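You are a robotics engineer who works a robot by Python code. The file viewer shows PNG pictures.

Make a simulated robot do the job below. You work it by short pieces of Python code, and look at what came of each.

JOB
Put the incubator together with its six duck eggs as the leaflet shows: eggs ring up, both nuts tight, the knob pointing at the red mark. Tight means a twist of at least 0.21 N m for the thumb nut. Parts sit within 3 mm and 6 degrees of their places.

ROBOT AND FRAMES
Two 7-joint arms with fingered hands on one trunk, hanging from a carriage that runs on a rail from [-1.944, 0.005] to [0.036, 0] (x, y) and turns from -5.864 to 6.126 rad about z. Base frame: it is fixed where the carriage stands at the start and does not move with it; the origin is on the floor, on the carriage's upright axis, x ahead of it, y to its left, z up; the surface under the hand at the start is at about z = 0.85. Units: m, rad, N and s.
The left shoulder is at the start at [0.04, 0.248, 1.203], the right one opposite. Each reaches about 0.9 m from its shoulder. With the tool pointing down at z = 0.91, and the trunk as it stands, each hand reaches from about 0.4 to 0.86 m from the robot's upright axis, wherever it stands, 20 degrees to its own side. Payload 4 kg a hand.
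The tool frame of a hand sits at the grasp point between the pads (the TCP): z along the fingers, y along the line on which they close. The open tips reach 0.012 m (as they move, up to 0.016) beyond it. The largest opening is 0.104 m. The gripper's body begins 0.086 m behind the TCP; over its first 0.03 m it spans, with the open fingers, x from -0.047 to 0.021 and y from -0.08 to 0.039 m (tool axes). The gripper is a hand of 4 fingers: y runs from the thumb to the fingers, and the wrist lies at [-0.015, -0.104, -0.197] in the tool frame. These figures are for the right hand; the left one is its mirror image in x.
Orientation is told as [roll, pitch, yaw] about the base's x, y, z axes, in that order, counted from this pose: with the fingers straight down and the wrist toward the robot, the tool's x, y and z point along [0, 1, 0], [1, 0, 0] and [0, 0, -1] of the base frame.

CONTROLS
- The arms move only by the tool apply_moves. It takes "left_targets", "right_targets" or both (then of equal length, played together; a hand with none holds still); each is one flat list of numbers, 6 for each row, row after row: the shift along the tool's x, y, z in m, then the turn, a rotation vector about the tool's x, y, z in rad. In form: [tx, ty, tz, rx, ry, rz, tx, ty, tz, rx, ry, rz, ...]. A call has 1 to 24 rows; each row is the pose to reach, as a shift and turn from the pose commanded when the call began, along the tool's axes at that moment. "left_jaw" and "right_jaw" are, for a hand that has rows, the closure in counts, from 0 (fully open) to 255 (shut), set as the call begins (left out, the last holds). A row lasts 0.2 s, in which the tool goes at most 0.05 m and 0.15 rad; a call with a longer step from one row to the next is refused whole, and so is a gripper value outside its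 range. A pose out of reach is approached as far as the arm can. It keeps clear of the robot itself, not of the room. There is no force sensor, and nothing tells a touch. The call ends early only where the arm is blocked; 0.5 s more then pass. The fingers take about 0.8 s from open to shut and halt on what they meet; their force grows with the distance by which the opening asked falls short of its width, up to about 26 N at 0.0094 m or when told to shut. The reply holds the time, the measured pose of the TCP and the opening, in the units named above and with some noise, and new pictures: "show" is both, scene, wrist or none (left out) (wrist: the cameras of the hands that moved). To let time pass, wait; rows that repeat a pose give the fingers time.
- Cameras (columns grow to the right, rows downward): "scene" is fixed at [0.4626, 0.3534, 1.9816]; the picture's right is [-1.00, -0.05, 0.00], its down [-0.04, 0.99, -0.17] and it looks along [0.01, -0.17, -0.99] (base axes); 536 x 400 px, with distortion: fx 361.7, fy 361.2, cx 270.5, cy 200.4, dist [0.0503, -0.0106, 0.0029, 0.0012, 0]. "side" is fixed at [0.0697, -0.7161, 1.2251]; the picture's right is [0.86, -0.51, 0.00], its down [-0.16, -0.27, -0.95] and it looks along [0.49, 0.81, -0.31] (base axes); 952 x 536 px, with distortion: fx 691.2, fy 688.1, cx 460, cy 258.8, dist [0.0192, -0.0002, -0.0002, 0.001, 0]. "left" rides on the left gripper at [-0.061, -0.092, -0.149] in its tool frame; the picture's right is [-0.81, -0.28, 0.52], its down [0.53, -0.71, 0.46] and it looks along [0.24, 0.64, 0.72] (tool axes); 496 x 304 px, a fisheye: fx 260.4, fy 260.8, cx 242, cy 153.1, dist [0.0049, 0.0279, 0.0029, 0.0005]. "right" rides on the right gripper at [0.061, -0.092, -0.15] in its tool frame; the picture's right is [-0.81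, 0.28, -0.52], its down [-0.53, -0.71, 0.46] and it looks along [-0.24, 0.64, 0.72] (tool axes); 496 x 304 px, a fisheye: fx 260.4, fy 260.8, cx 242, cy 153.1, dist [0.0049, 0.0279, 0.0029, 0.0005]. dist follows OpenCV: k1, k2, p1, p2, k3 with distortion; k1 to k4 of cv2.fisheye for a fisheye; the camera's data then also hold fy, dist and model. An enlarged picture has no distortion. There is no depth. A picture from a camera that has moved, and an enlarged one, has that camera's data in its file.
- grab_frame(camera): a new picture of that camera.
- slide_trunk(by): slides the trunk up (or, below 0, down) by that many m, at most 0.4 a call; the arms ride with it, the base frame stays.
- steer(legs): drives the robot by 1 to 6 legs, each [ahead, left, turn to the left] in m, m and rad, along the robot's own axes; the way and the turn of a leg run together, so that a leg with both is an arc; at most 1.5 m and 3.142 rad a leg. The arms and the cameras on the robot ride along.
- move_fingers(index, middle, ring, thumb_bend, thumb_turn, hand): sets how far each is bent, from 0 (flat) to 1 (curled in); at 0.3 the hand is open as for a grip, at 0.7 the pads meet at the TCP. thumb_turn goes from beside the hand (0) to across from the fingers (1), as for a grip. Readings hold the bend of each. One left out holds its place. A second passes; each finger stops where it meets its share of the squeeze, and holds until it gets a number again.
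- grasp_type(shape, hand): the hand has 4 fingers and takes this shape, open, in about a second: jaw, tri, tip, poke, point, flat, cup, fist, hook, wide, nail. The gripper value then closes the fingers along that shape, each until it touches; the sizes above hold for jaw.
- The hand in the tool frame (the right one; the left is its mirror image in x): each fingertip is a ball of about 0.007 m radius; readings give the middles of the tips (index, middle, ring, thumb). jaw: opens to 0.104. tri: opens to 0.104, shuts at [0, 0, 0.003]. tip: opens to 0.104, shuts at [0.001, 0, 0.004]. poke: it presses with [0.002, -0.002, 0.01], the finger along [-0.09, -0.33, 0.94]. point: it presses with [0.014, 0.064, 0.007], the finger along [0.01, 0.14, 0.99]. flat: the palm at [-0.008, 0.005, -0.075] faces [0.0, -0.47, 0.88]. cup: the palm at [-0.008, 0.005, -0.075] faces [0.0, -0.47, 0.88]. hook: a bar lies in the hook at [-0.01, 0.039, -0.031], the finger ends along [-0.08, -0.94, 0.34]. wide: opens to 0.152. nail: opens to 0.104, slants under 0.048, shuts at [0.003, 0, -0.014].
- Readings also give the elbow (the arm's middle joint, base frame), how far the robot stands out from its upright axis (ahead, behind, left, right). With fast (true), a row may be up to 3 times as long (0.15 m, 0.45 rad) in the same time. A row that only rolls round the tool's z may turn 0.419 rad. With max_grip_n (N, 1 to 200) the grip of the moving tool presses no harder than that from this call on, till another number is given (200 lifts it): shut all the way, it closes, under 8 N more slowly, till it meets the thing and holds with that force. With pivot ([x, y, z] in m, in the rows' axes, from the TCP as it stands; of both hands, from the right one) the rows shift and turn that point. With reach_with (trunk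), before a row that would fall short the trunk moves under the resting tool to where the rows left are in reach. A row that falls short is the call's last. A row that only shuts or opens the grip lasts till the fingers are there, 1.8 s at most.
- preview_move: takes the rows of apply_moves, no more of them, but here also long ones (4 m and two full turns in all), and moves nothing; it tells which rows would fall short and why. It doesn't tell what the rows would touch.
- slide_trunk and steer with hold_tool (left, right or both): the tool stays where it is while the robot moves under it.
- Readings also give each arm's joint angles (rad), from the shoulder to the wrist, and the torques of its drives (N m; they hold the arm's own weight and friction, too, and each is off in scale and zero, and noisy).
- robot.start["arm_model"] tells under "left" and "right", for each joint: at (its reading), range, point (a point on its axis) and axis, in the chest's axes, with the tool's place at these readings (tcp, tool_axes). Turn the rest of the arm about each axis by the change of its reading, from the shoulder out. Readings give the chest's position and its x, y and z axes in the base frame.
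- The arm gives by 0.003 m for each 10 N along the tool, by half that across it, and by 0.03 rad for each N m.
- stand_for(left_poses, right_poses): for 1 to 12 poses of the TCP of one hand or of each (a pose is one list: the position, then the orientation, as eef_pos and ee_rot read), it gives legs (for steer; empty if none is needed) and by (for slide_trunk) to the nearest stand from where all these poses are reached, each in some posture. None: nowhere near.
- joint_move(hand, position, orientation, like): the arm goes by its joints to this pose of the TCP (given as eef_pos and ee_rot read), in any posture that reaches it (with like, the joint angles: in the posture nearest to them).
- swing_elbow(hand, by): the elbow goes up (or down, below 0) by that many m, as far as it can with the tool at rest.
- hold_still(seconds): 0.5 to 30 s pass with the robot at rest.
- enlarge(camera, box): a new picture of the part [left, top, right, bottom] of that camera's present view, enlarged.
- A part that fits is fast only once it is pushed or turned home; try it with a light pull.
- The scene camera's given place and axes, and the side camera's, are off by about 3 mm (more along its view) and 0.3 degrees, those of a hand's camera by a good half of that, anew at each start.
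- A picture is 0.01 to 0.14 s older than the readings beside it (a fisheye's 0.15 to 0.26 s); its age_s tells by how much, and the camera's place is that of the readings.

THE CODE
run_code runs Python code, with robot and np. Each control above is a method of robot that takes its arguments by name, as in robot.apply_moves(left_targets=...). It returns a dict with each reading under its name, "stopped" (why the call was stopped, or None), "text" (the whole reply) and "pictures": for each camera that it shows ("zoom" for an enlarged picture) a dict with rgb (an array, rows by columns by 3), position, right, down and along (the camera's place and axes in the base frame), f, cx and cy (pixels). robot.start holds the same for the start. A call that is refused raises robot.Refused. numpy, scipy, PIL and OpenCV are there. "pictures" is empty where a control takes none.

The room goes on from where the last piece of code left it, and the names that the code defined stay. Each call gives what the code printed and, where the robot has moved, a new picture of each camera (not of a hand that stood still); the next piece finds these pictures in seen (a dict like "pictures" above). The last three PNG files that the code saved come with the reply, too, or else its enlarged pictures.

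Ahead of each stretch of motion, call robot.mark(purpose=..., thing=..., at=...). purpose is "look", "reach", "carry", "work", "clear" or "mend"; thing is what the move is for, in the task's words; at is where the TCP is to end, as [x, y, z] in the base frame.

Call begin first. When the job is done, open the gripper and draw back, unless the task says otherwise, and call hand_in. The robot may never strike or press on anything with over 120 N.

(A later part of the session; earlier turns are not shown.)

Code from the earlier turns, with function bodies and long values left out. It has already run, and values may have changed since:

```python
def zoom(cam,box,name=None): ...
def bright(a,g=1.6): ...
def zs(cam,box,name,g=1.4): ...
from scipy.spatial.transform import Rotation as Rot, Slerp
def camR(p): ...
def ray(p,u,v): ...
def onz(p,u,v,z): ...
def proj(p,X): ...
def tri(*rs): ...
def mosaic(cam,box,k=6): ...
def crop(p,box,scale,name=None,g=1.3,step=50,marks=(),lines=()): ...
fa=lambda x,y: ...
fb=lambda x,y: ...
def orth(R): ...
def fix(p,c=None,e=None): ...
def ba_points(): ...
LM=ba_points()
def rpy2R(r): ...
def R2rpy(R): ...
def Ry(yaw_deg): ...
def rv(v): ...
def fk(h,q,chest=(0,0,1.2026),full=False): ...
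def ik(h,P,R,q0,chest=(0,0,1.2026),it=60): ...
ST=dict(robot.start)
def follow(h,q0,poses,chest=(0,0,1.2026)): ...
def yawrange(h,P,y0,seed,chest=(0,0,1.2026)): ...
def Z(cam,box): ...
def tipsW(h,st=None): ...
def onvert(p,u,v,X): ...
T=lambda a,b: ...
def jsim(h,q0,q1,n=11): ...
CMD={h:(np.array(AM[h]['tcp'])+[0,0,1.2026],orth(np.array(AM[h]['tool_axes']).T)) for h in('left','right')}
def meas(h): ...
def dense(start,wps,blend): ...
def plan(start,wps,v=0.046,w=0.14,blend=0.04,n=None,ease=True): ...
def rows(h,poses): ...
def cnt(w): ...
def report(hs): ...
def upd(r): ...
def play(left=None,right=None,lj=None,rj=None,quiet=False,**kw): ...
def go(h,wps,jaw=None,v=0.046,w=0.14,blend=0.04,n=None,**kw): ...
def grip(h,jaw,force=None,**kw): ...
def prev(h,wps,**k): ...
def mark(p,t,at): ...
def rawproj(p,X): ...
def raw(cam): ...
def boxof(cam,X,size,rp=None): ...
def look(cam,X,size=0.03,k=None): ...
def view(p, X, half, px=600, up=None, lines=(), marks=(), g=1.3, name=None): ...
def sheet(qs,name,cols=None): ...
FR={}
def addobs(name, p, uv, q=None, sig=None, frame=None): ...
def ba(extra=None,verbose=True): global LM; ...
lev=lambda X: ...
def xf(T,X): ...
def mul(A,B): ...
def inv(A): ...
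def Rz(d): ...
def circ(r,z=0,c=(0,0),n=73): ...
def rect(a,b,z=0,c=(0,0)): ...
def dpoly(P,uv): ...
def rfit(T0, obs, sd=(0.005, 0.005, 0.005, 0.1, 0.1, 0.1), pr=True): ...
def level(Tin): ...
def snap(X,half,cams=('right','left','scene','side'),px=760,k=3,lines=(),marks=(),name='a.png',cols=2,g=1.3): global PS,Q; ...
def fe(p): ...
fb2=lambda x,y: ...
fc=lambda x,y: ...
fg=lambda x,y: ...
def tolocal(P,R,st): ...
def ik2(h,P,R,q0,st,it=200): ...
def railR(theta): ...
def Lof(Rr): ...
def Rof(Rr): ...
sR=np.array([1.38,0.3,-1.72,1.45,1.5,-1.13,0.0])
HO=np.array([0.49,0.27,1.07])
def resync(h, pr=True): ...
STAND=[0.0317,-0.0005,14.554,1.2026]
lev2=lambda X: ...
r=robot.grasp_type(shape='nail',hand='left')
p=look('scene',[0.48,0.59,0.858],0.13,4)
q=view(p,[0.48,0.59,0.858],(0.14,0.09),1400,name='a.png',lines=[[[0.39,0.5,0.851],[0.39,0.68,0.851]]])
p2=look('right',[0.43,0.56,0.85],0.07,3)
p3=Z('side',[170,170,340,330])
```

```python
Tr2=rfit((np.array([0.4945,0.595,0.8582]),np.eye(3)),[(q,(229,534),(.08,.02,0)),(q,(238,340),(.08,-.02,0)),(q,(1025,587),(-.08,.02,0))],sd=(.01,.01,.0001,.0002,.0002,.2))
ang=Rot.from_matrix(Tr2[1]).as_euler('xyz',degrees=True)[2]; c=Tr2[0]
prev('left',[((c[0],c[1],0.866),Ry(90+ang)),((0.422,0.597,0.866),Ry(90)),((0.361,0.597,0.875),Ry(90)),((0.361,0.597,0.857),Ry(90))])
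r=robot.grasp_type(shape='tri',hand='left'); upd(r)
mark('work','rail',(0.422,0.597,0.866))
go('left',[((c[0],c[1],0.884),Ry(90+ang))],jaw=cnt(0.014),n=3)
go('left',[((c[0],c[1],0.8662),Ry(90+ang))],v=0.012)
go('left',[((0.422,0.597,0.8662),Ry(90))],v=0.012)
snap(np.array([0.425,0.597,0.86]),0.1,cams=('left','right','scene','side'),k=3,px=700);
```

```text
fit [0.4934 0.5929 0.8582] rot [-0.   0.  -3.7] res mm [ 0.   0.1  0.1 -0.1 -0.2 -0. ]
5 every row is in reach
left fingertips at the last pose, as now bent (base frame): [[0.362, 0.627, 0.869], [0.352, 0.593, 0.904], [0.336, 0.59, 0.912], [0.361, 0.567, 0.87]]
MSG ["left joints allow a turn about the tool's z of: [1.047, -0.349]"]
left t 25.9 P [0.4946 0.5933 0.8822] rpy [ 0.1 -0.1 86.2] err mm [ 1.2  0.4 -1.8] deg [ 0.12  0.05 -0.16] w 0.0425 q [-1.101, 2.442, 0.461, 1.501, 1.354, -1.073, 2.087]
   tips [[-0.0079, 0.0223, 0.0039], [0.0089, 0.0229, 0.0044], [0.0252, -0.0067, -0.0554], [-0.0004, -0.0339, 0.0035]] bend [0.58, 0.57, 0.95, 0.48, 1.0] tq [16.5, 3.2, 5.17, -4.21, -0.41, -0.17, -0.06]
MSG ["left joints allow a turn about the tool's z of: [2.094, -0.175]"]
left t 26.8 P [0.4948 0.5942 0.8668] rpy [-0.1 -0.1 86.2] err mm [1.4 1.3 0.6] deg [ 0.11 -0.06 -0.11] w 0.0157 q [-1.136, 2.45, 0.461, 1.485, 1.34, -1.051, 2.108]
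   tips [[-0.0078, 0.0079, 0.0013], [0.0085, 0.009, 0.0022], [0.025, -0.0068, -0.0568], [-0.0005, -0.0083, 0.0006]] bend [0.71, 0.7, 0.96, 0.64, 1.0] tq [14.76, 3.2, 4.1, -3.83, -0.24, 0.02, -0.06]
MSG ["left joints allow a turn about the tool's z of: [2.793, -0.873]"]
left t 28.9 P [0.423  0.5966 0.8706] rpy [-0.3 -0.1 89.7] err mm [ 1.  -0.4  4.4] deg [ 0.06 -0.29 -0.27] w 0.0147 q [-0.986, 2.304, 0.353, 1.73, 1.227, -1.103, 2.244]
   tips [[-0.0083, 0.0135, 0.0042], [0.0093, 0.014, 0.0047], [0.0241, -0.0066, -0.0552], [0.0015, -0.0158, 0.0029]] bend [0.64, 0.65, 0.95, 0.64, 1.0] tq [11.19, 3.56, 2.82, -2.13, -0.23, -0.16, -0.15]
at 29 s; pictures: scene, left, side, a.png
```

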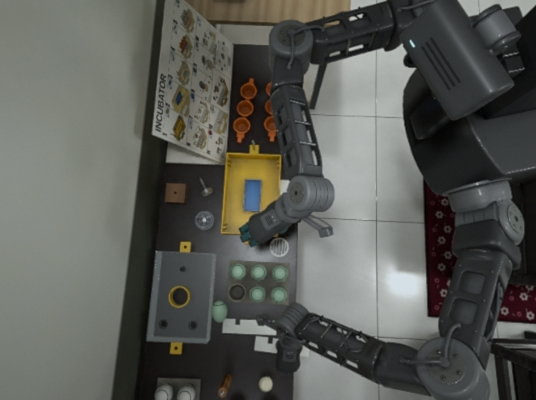

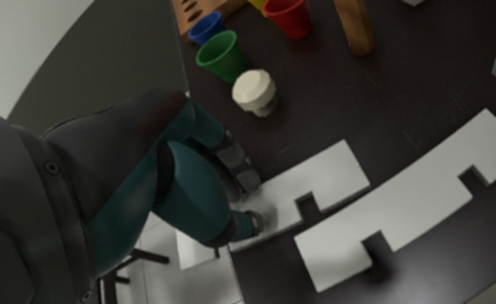

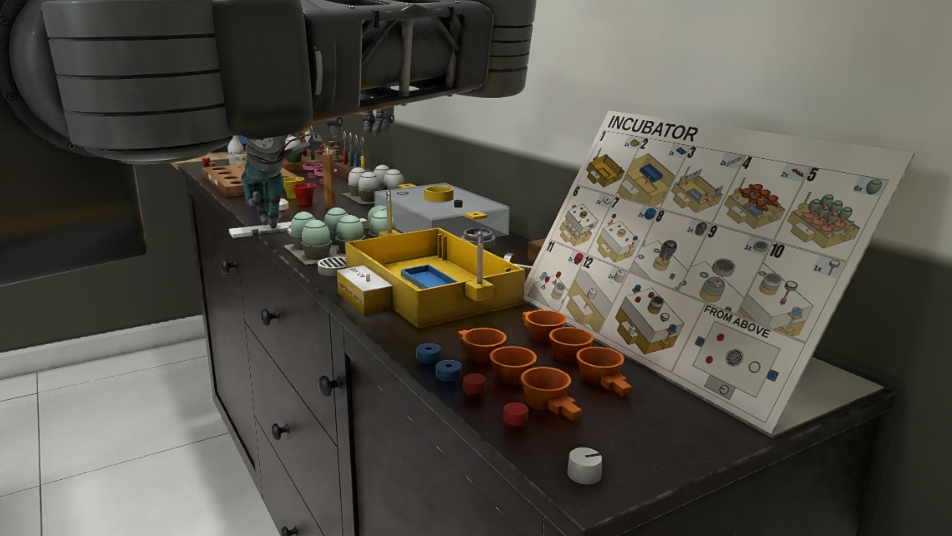

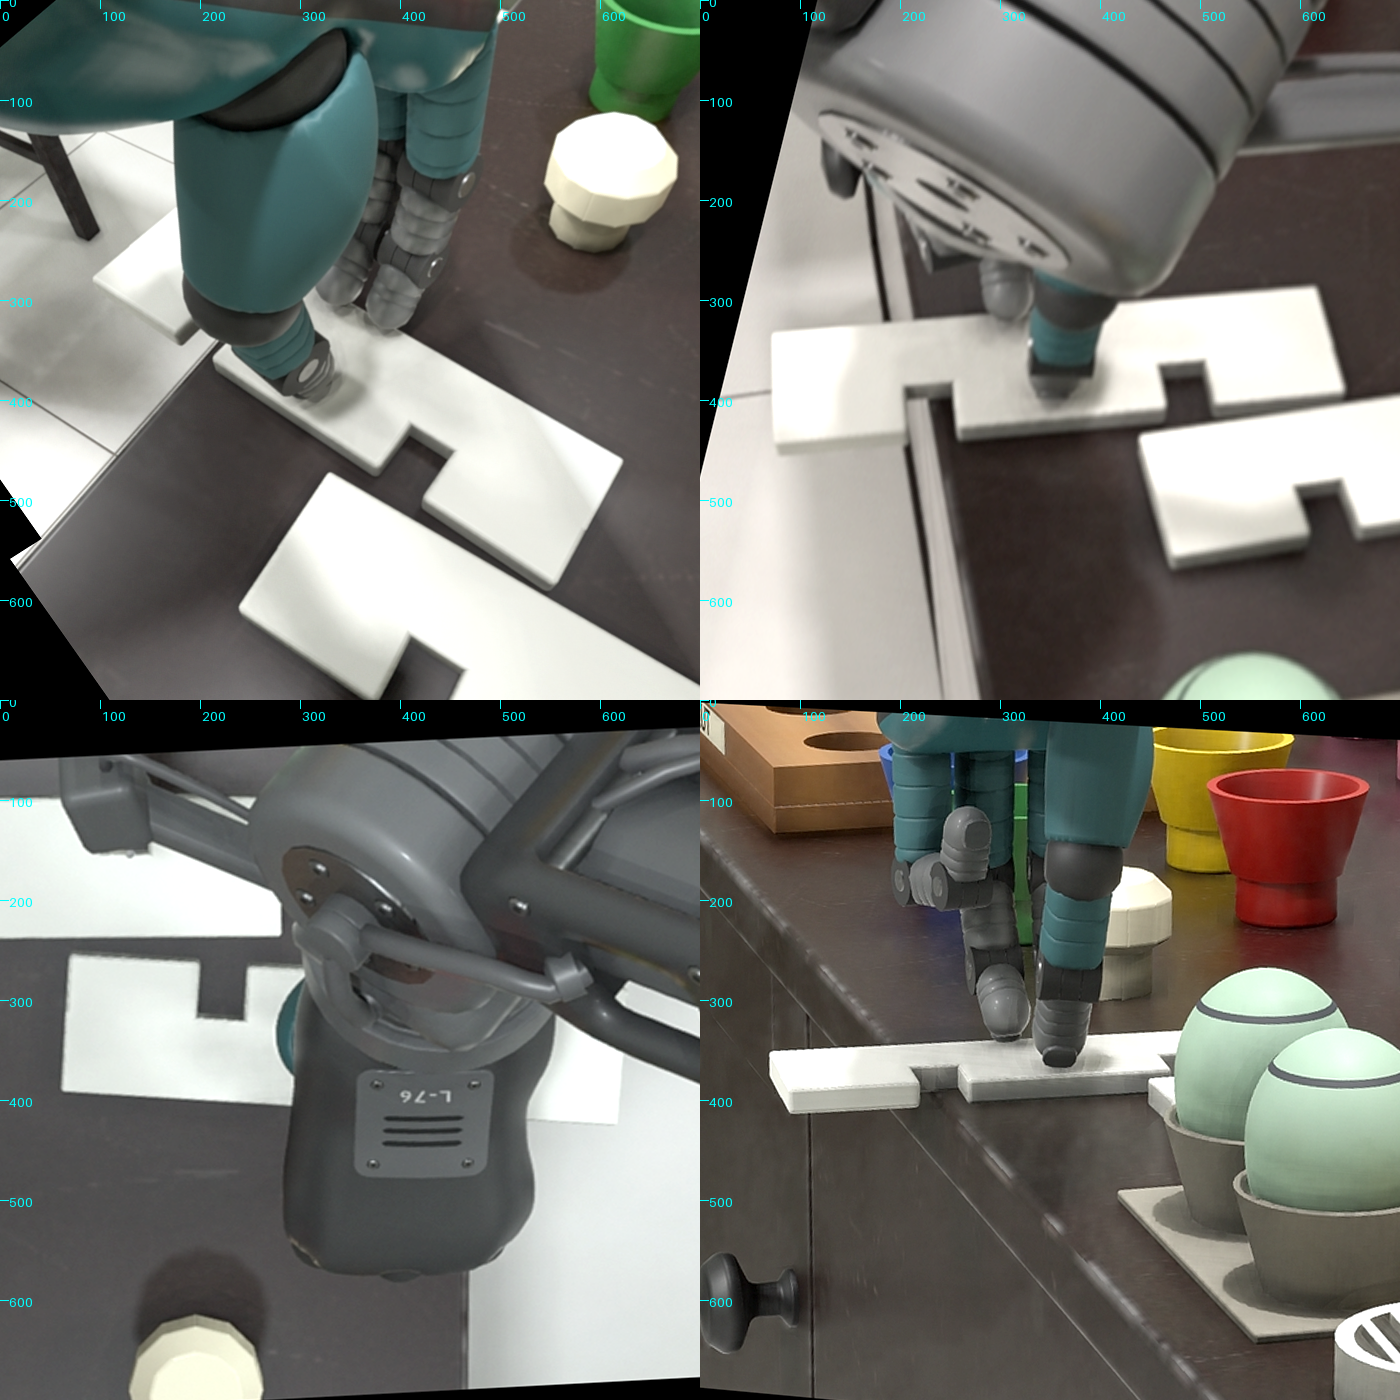

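```python
Tr2=rfit((np.array([0.424,0.595,0.858]),np.eye(3)),[(Q['scene'],(61,391),(.08,.02,0)),(Q['scene'],(69,253),(.08,-.02,0)),(Q['scene'],(617,424),(-.08,.02,0))],sd=(.01,.01,.0001,.0002,.0002,.2))
ang=Rot.from_matrix(Tr2[1]).as_euler('xyz',degrees=True)[2]; g=xf(Tr2,[-0.061,0.0005,0]); print(g,ang)
mark('reach','rail',(g[0],g[1],0.857))
P,R=CMD['left']; Rg=Ry(90+ang)
up=(P+[0,0,0.016],R)
play(left=[(P+[0,0,0.011],R)],quiet=True)
go('left',[(P+[-0.01,0,0.018],R),((g[0],g[1],0.882),Rg),((g[0],g[1],0.857),Rg)],jaw=cnt(0.056),v=0.018,blend=0.01)
snap(np.array([g[0],g[1],0.856]),0.045,cams=('left','side'),k=5,px=700,marks=tipsW('left')[[0,1,3]]);
```

```text
fit [0.4264 0.5943 0.858 ] rot [ 0. -0. -4.] res mm [ 0.1 -0.1 -0.   0.1 -0.   0. ]
[0.3656 0.5991 0.858 ] -4.005459413162522
MSG ["left joints allow a turn about the tool's z of: [2.793, -0.873]"]
MSG ["left joints allow a turn about the tool's z of: [3.142, -1.571]"]
left t 31.6 P [0.3644 0.5986 0.857 ] rpy [-0.1 -0.2 86.2] err mm [-1.2 -0.5  0. ] deg [ 0.22 -0.13  0.24] w 0.0537 q [-0.859, 2.15, 0.215, 1.913, 1.038, -1.1, 2.272]
   tips [[-0.008, 0.0345, 0.005], [0.009, 0.0351, 0.004], [0.0241, -0.0066, -0.0552], [0.0002, -0.0359, 0.0031]] bend [0.48, 0.49, 0.95, 0.5, 1.0] tq [10.86, 6.94, 5.79, -2.89, -0.38, -0.15, 0.09]
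at 32 s; pictures: scene, left, side, a.png
```

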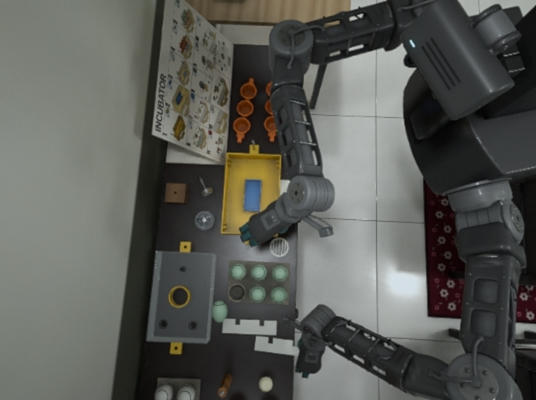

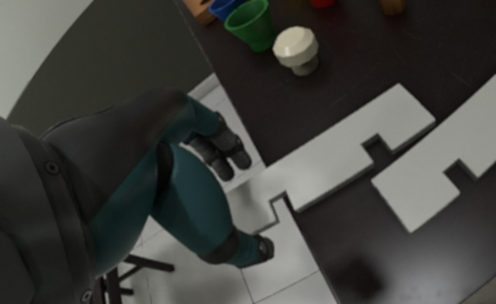

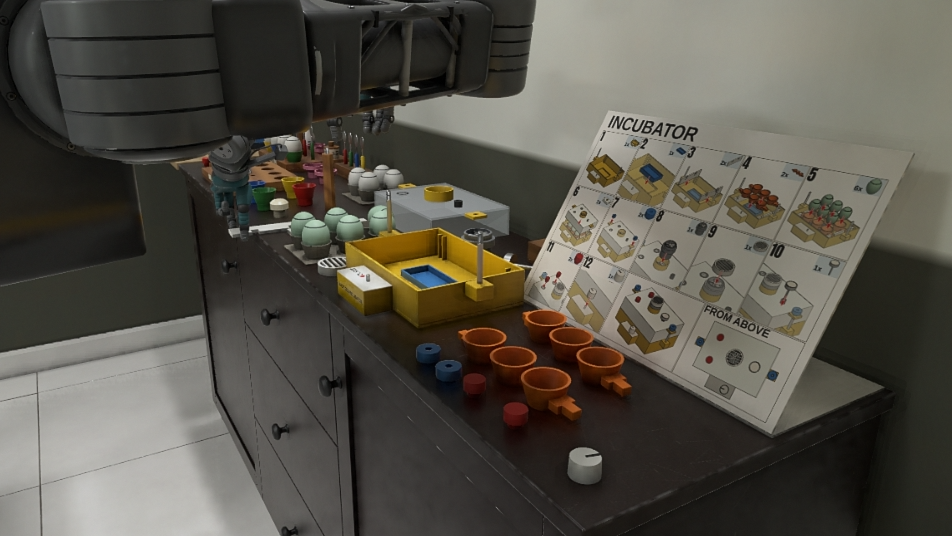

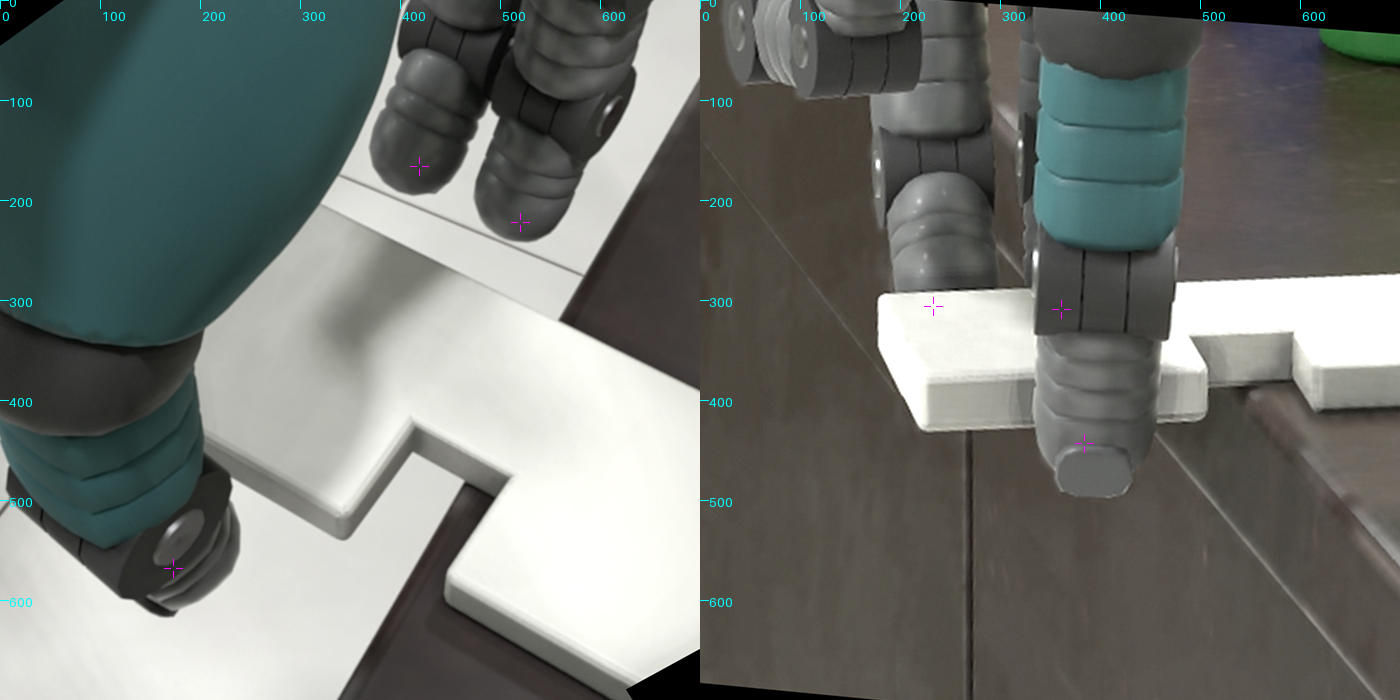

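```python
P,R=CMD['left']; CMD_keep=None
play(left=[(P+[0,0,-0.0005],R)],lj=255,max_grip_n=15)
play(left=[CMD['left']]*2,quiet=False) if ST['left_width']>0.041 else None
Qa=snap(np.array([0.425,0.597,0.857]),0.095,cams=('left','side'),k=3,px=800,name='a.png')
print(ST['left_width'])
```

```text
MSG ["left joints allow a turn about the tool's z of: [3.142, -1.571]"]
left t 32.9 P [0.3647 0.6004 0.8566] rpy [-0.2 -0.2 86.2] err mm [-0.9  1.3  0.1] deg [ 0.21 -0.24  0.24] w 0.0366 q [-0.862, 2.152, 0.215, 1.911, 1.038, -1.098, 2.274]
   tips [[-0.0082, 0.0249, 0.0038], [0.0091, 0.0245, 0.0033], [0.025, -0.0067, -0.0582], [0.0005, -0.0249, 0.0033]] bend [0.57, 0.57, 0.97, 0.56, 1.0] tq [11.39, 7.31, 5.57, -2.49, -0.53, -0.29, 0.01]
0.0366
at 33 s; pictures: scene, left, side, a.png
```

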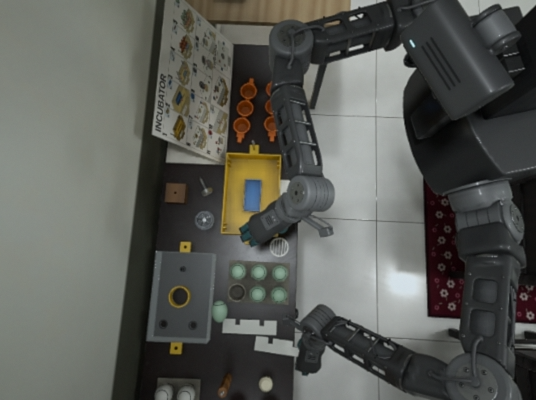

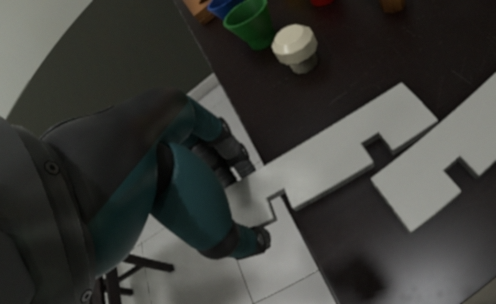

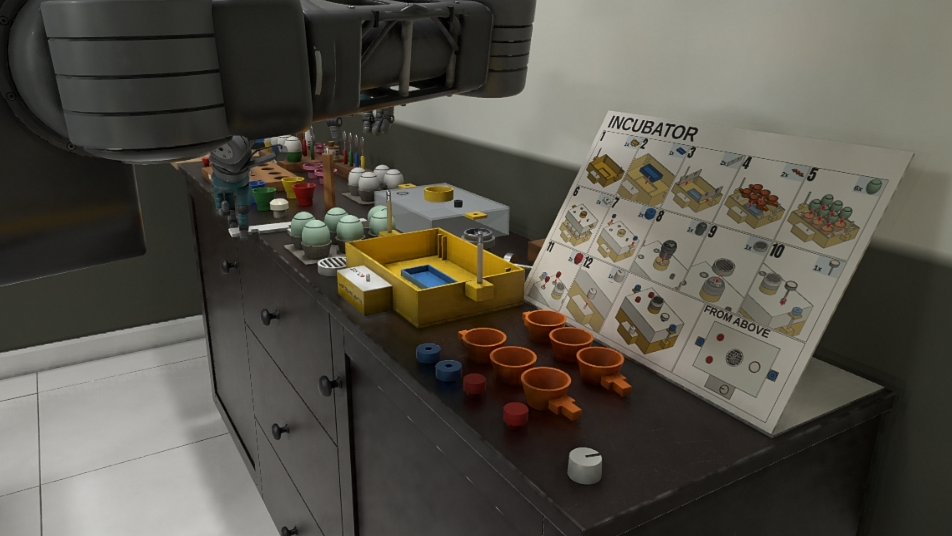

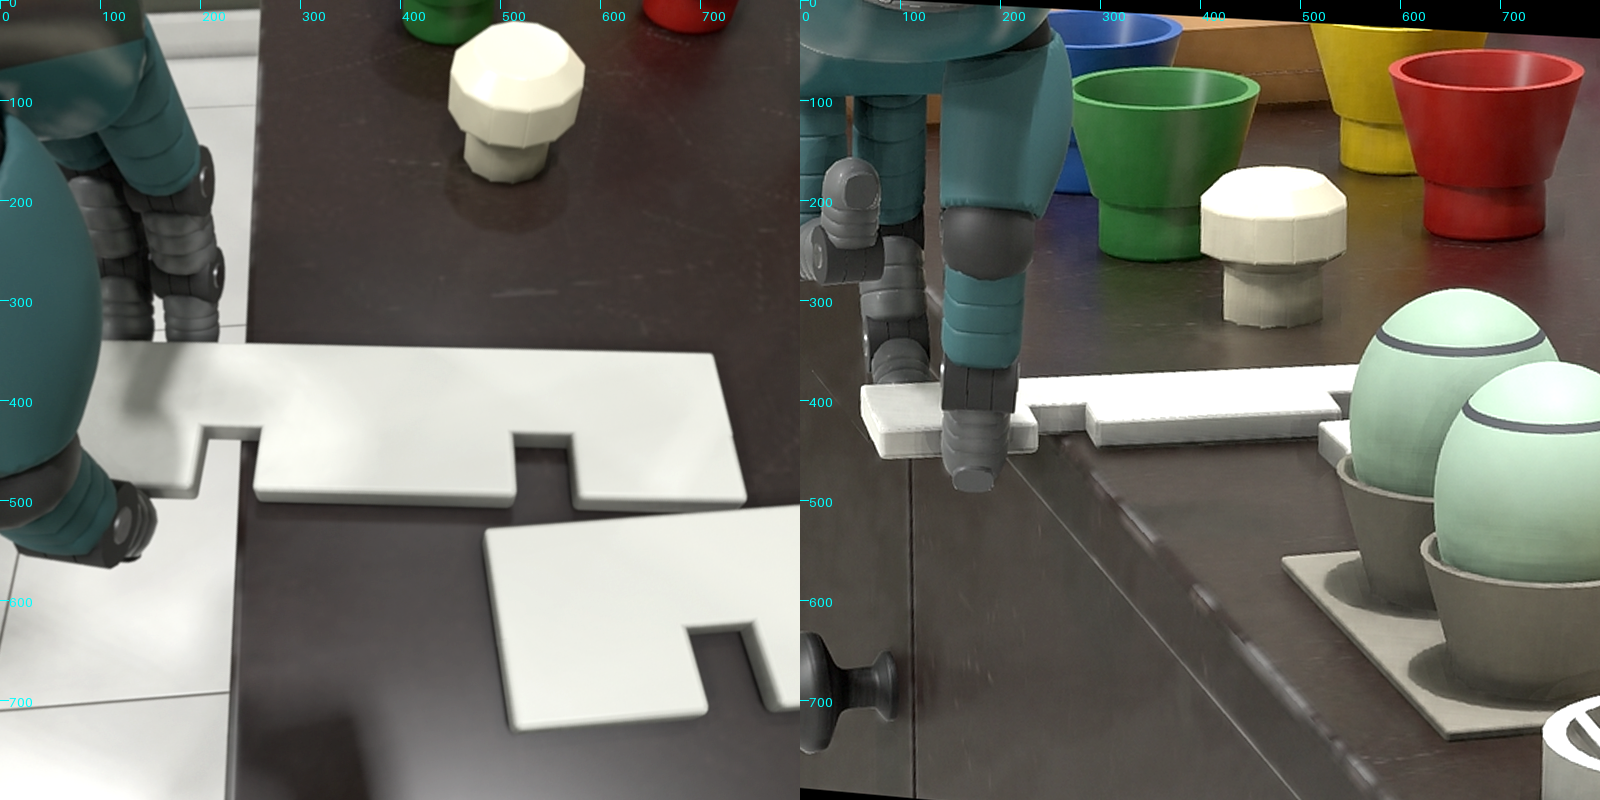

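```python
P,R=CMD['left']
mark('carry','rail',HO)
go('left',[(P+[0,0.002,0.010],R),(P+[0.02,0.006,0.02],R)],v=0.01,blend=0.005)
X=xf(CMD['left'],[-0.061,0,0.003])
Qb=snap(X,0.095,cams=('left','side'),k=3,px=800,name='a.png')
```

```text
MSG ["left joints allow a turn about the tool's z of: [2.967, -1.396]"]
left t 34.2 P [0.3859 0.6052 0.8771] rpy [-0.1 -0.2 86.2] err mm [0.3 0.1 0.6] deg [ 0.22 -0.13  0.24] w 0.0347 q [-0.853, 2.18, 0.255, 1.861, 1.11, -1.107, 2.208]
   tips [[-0.0093, 0.0236, 0.0042], [0.0091, 0.0245, 0.0033], [0.0256, -0.0047, -0.065], [0.0005, -0.0249, 0.0033]] bend [0.57, 0.57, 1.0, 0.56, 1.0] tq [11.7, 7.37, 5.59, -2.89, -0.43, -0.2, -0.1]
at 34 s; pictures: scene, left, side, a.png
```

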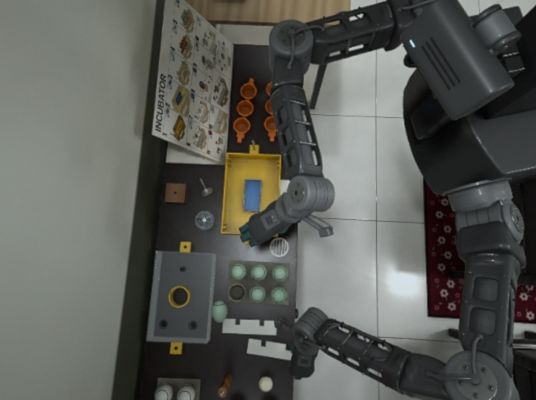

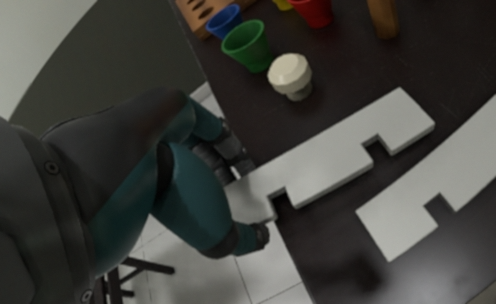

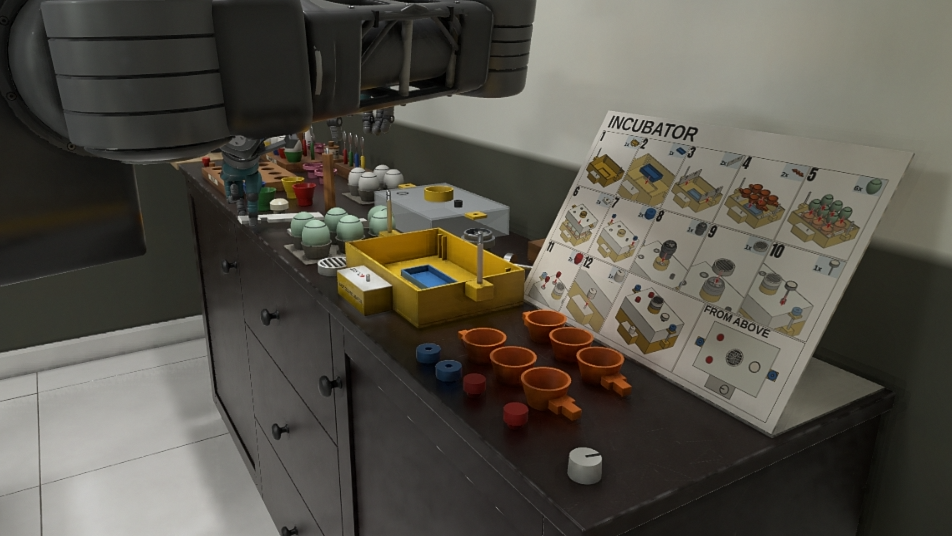

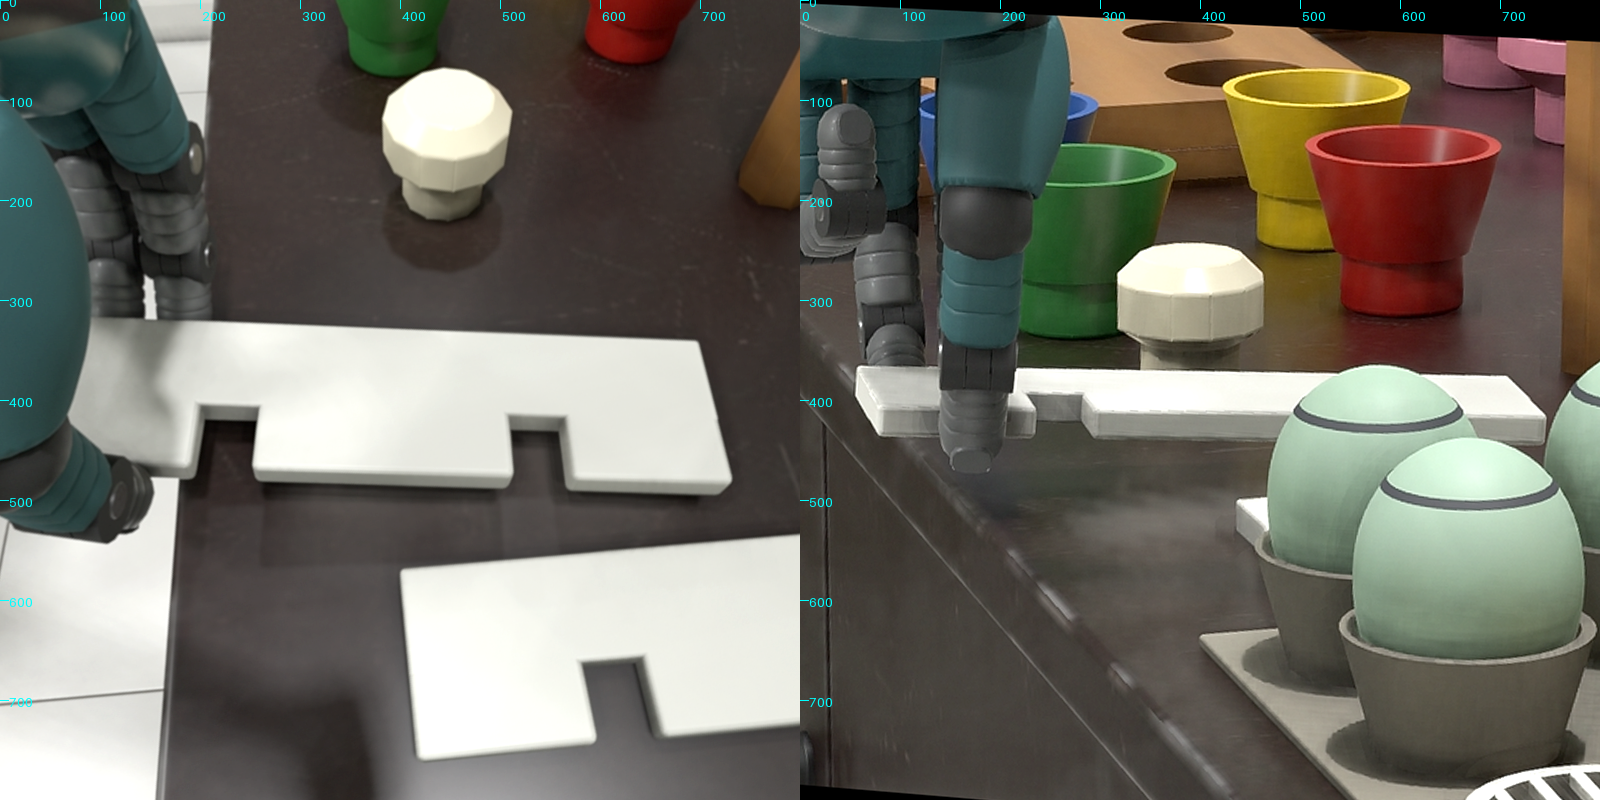

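```python
HO=np.array([0.50,0.27,1.07]); Rr=railR(75)
P,R=CMD['left']
wpL=[(P+[0.01,0,0.05],R),((0.42,0.53,1.02),Lof(railR(50))),(HO+Rr@[-0.061,0,0],Lof(Rr))]
prev('left',wpL)
Pw=HO+Rr@[0.058,0.075,0]; Rw=Rof(Rr)
q1,e=ik2('right',Pw,Rw,sR,STAND); print(Pw,q1,e)
mark('reach','rail',HO+Rr@[0.058,0.016,0])
r=robot.grasp_type(shape='tri',hand='right'); upd(r)
try:
    r=robot.joint_move(hand='right',position=[float(x) for x in Pw],orientation=[float(x) for x in R2rpy(Rw)],like=[float(x) for x in q1]); upd(r); CMD['right']=(Pw,Rw); report(['right']); print(resync('right')[0])
except robot.Refused as e: print('refused',e)
Qb=snap(X,0.095,cams=('left','side'),k=3,px=800,name='a.png')
```

```text
14 every row is in reach
left fingertips at the last pose, as now bent (base frame): [[0.448, 0.272, 1.046], [0.43, 0.274, 1.045], [0.414, 0.331, 1.092], [0.439, 0.261, 1.094]]
[0.558  0.2506 1.1424] [ 1.5739  0.317  -1.2927  1.3873  1.763  -0.9675 -0.2966] 3.0459606212657476e-06
right t 41.0 P [0.5576 0.2509 1.1416] rpy [  0.3 -15.   90.2] err mm [-0.4  0.3 -0.8] deg [0.01 0.33 0.33] w 0.0962 q [1.532, 0.305, -1.241, 1.386, 1.719, -1.0, -0.295]
   tips [[0.0084, 0.0566, 0.0035], [-0.0087, 0.0595, 0.0035], [-0.0246, -0.008, -0.0559], [-0.0003, -0.0592, 0.0009]] bend [0.31, 0.3, 0.95, 0.35, 0.97] tq [21.62, -0.5, 5.14, 0.66, 0.52, 1.02, 0.32]
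right cmd-meas [ 0.6 -0.1  0.7]
[0.5582 0.2508 1.1423]
at 43 s; pictures: scene, right, side, a.png
```

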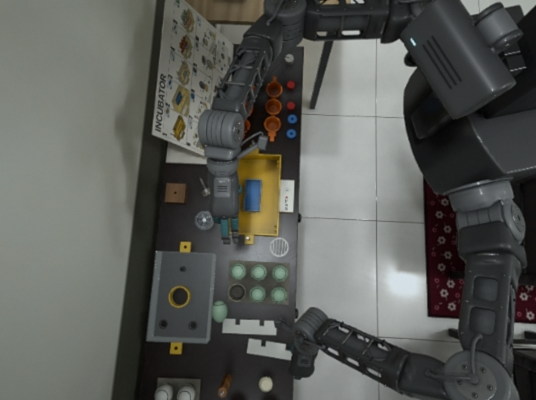

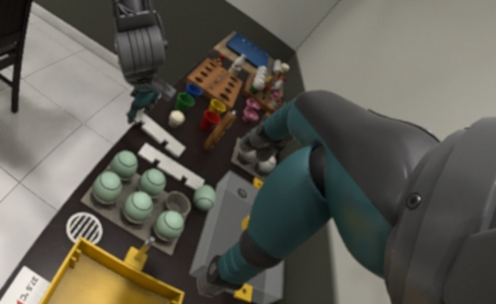

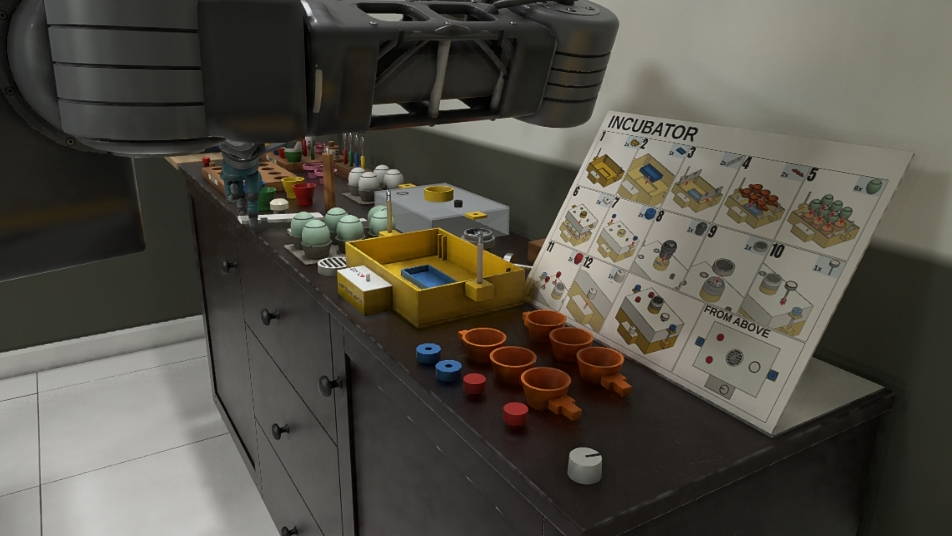

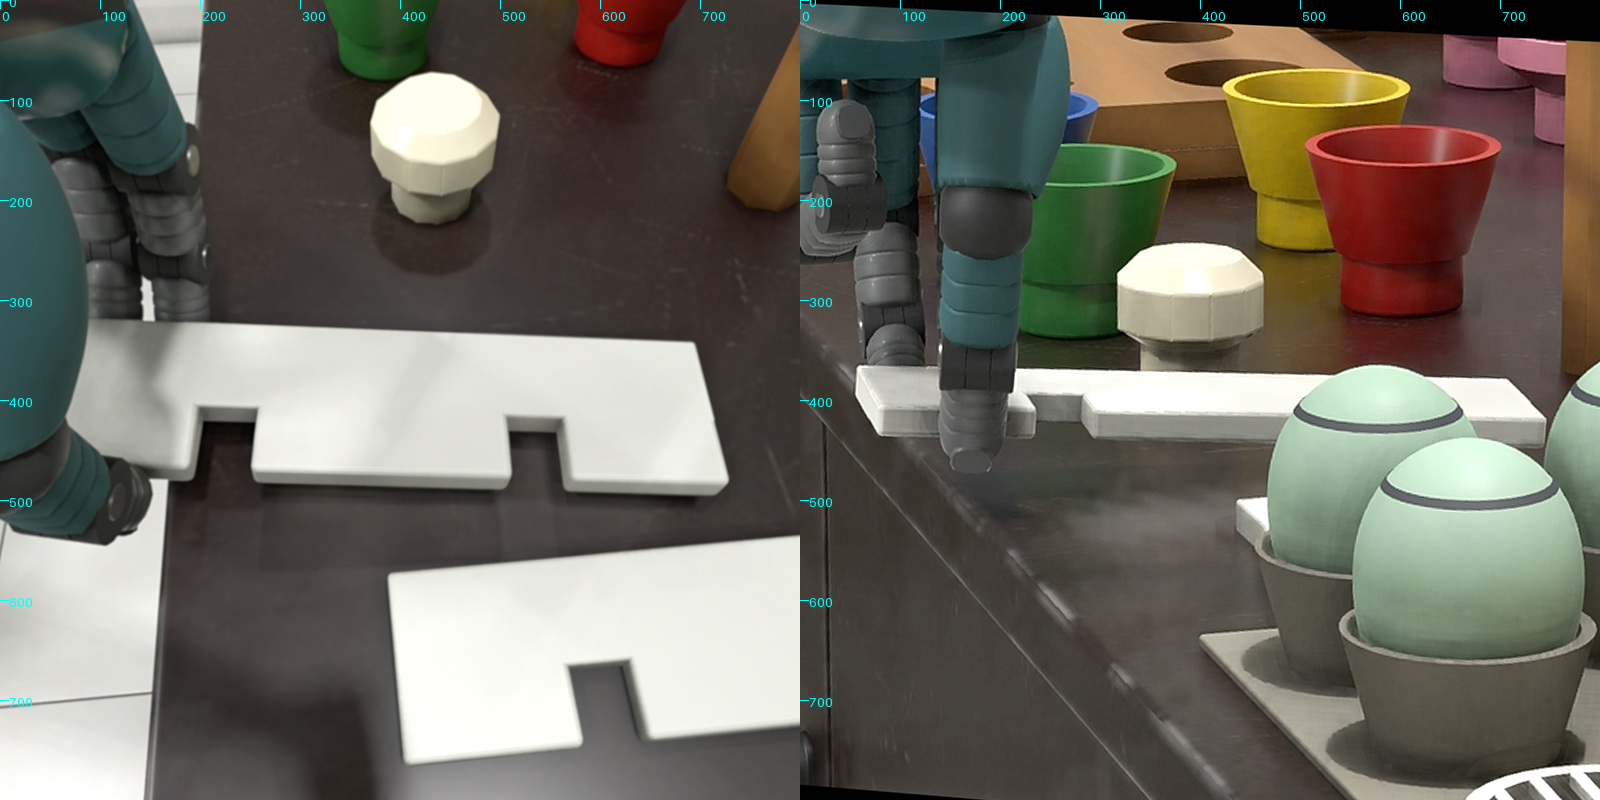

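```python
STALE=[f for f in FR if not isinstance(f,str) and abs(f[1][2]-1.3404)>1e-3 and abs(f[1][2]-1.2845)>1e-3]
print(STALE)
R4=look('right',[LM[k] for k in('D','studL','cartA','cartB','r1a','r1b','C','earR','vent')],0.02,4)
q4=view(R4,[0.55,0.42,0.88],(0.22,0.22),1400,marks=[LM[k] for k in('C','D','studL','collar','earR','earL','vent','cartA','cartB','r1a','r1b','r1c')],name='a.png')
L4=look('left',[LM[k] for k in('r1a','r1b','r1c')],0.01,4)
q3=view(L4,[0.51,0.55,0.858],(0.1,0.08),1000,marks=[LM[k] for k in('r1a','r1b','r1c')],name='b.png')
```

```text
[('right', (np.float64(0.6058), np.float64(-0.2169), np.float64(1.058))), ('right', (np.float64(0.4423), np.float64(0.2138), np.float64(1.0334))), ('right', (np.float64(0.3963), np.float64(0.196), np.float64(1.2302))), ('left', (np.float64(0.2497), np.float64(0.4824), np.float64(1.2824))), ('right', (np.float64(0.3665), np.float64(0.2877), np.float64(1.2301)))]
at 48 s; pictures: a.png, b.png
```

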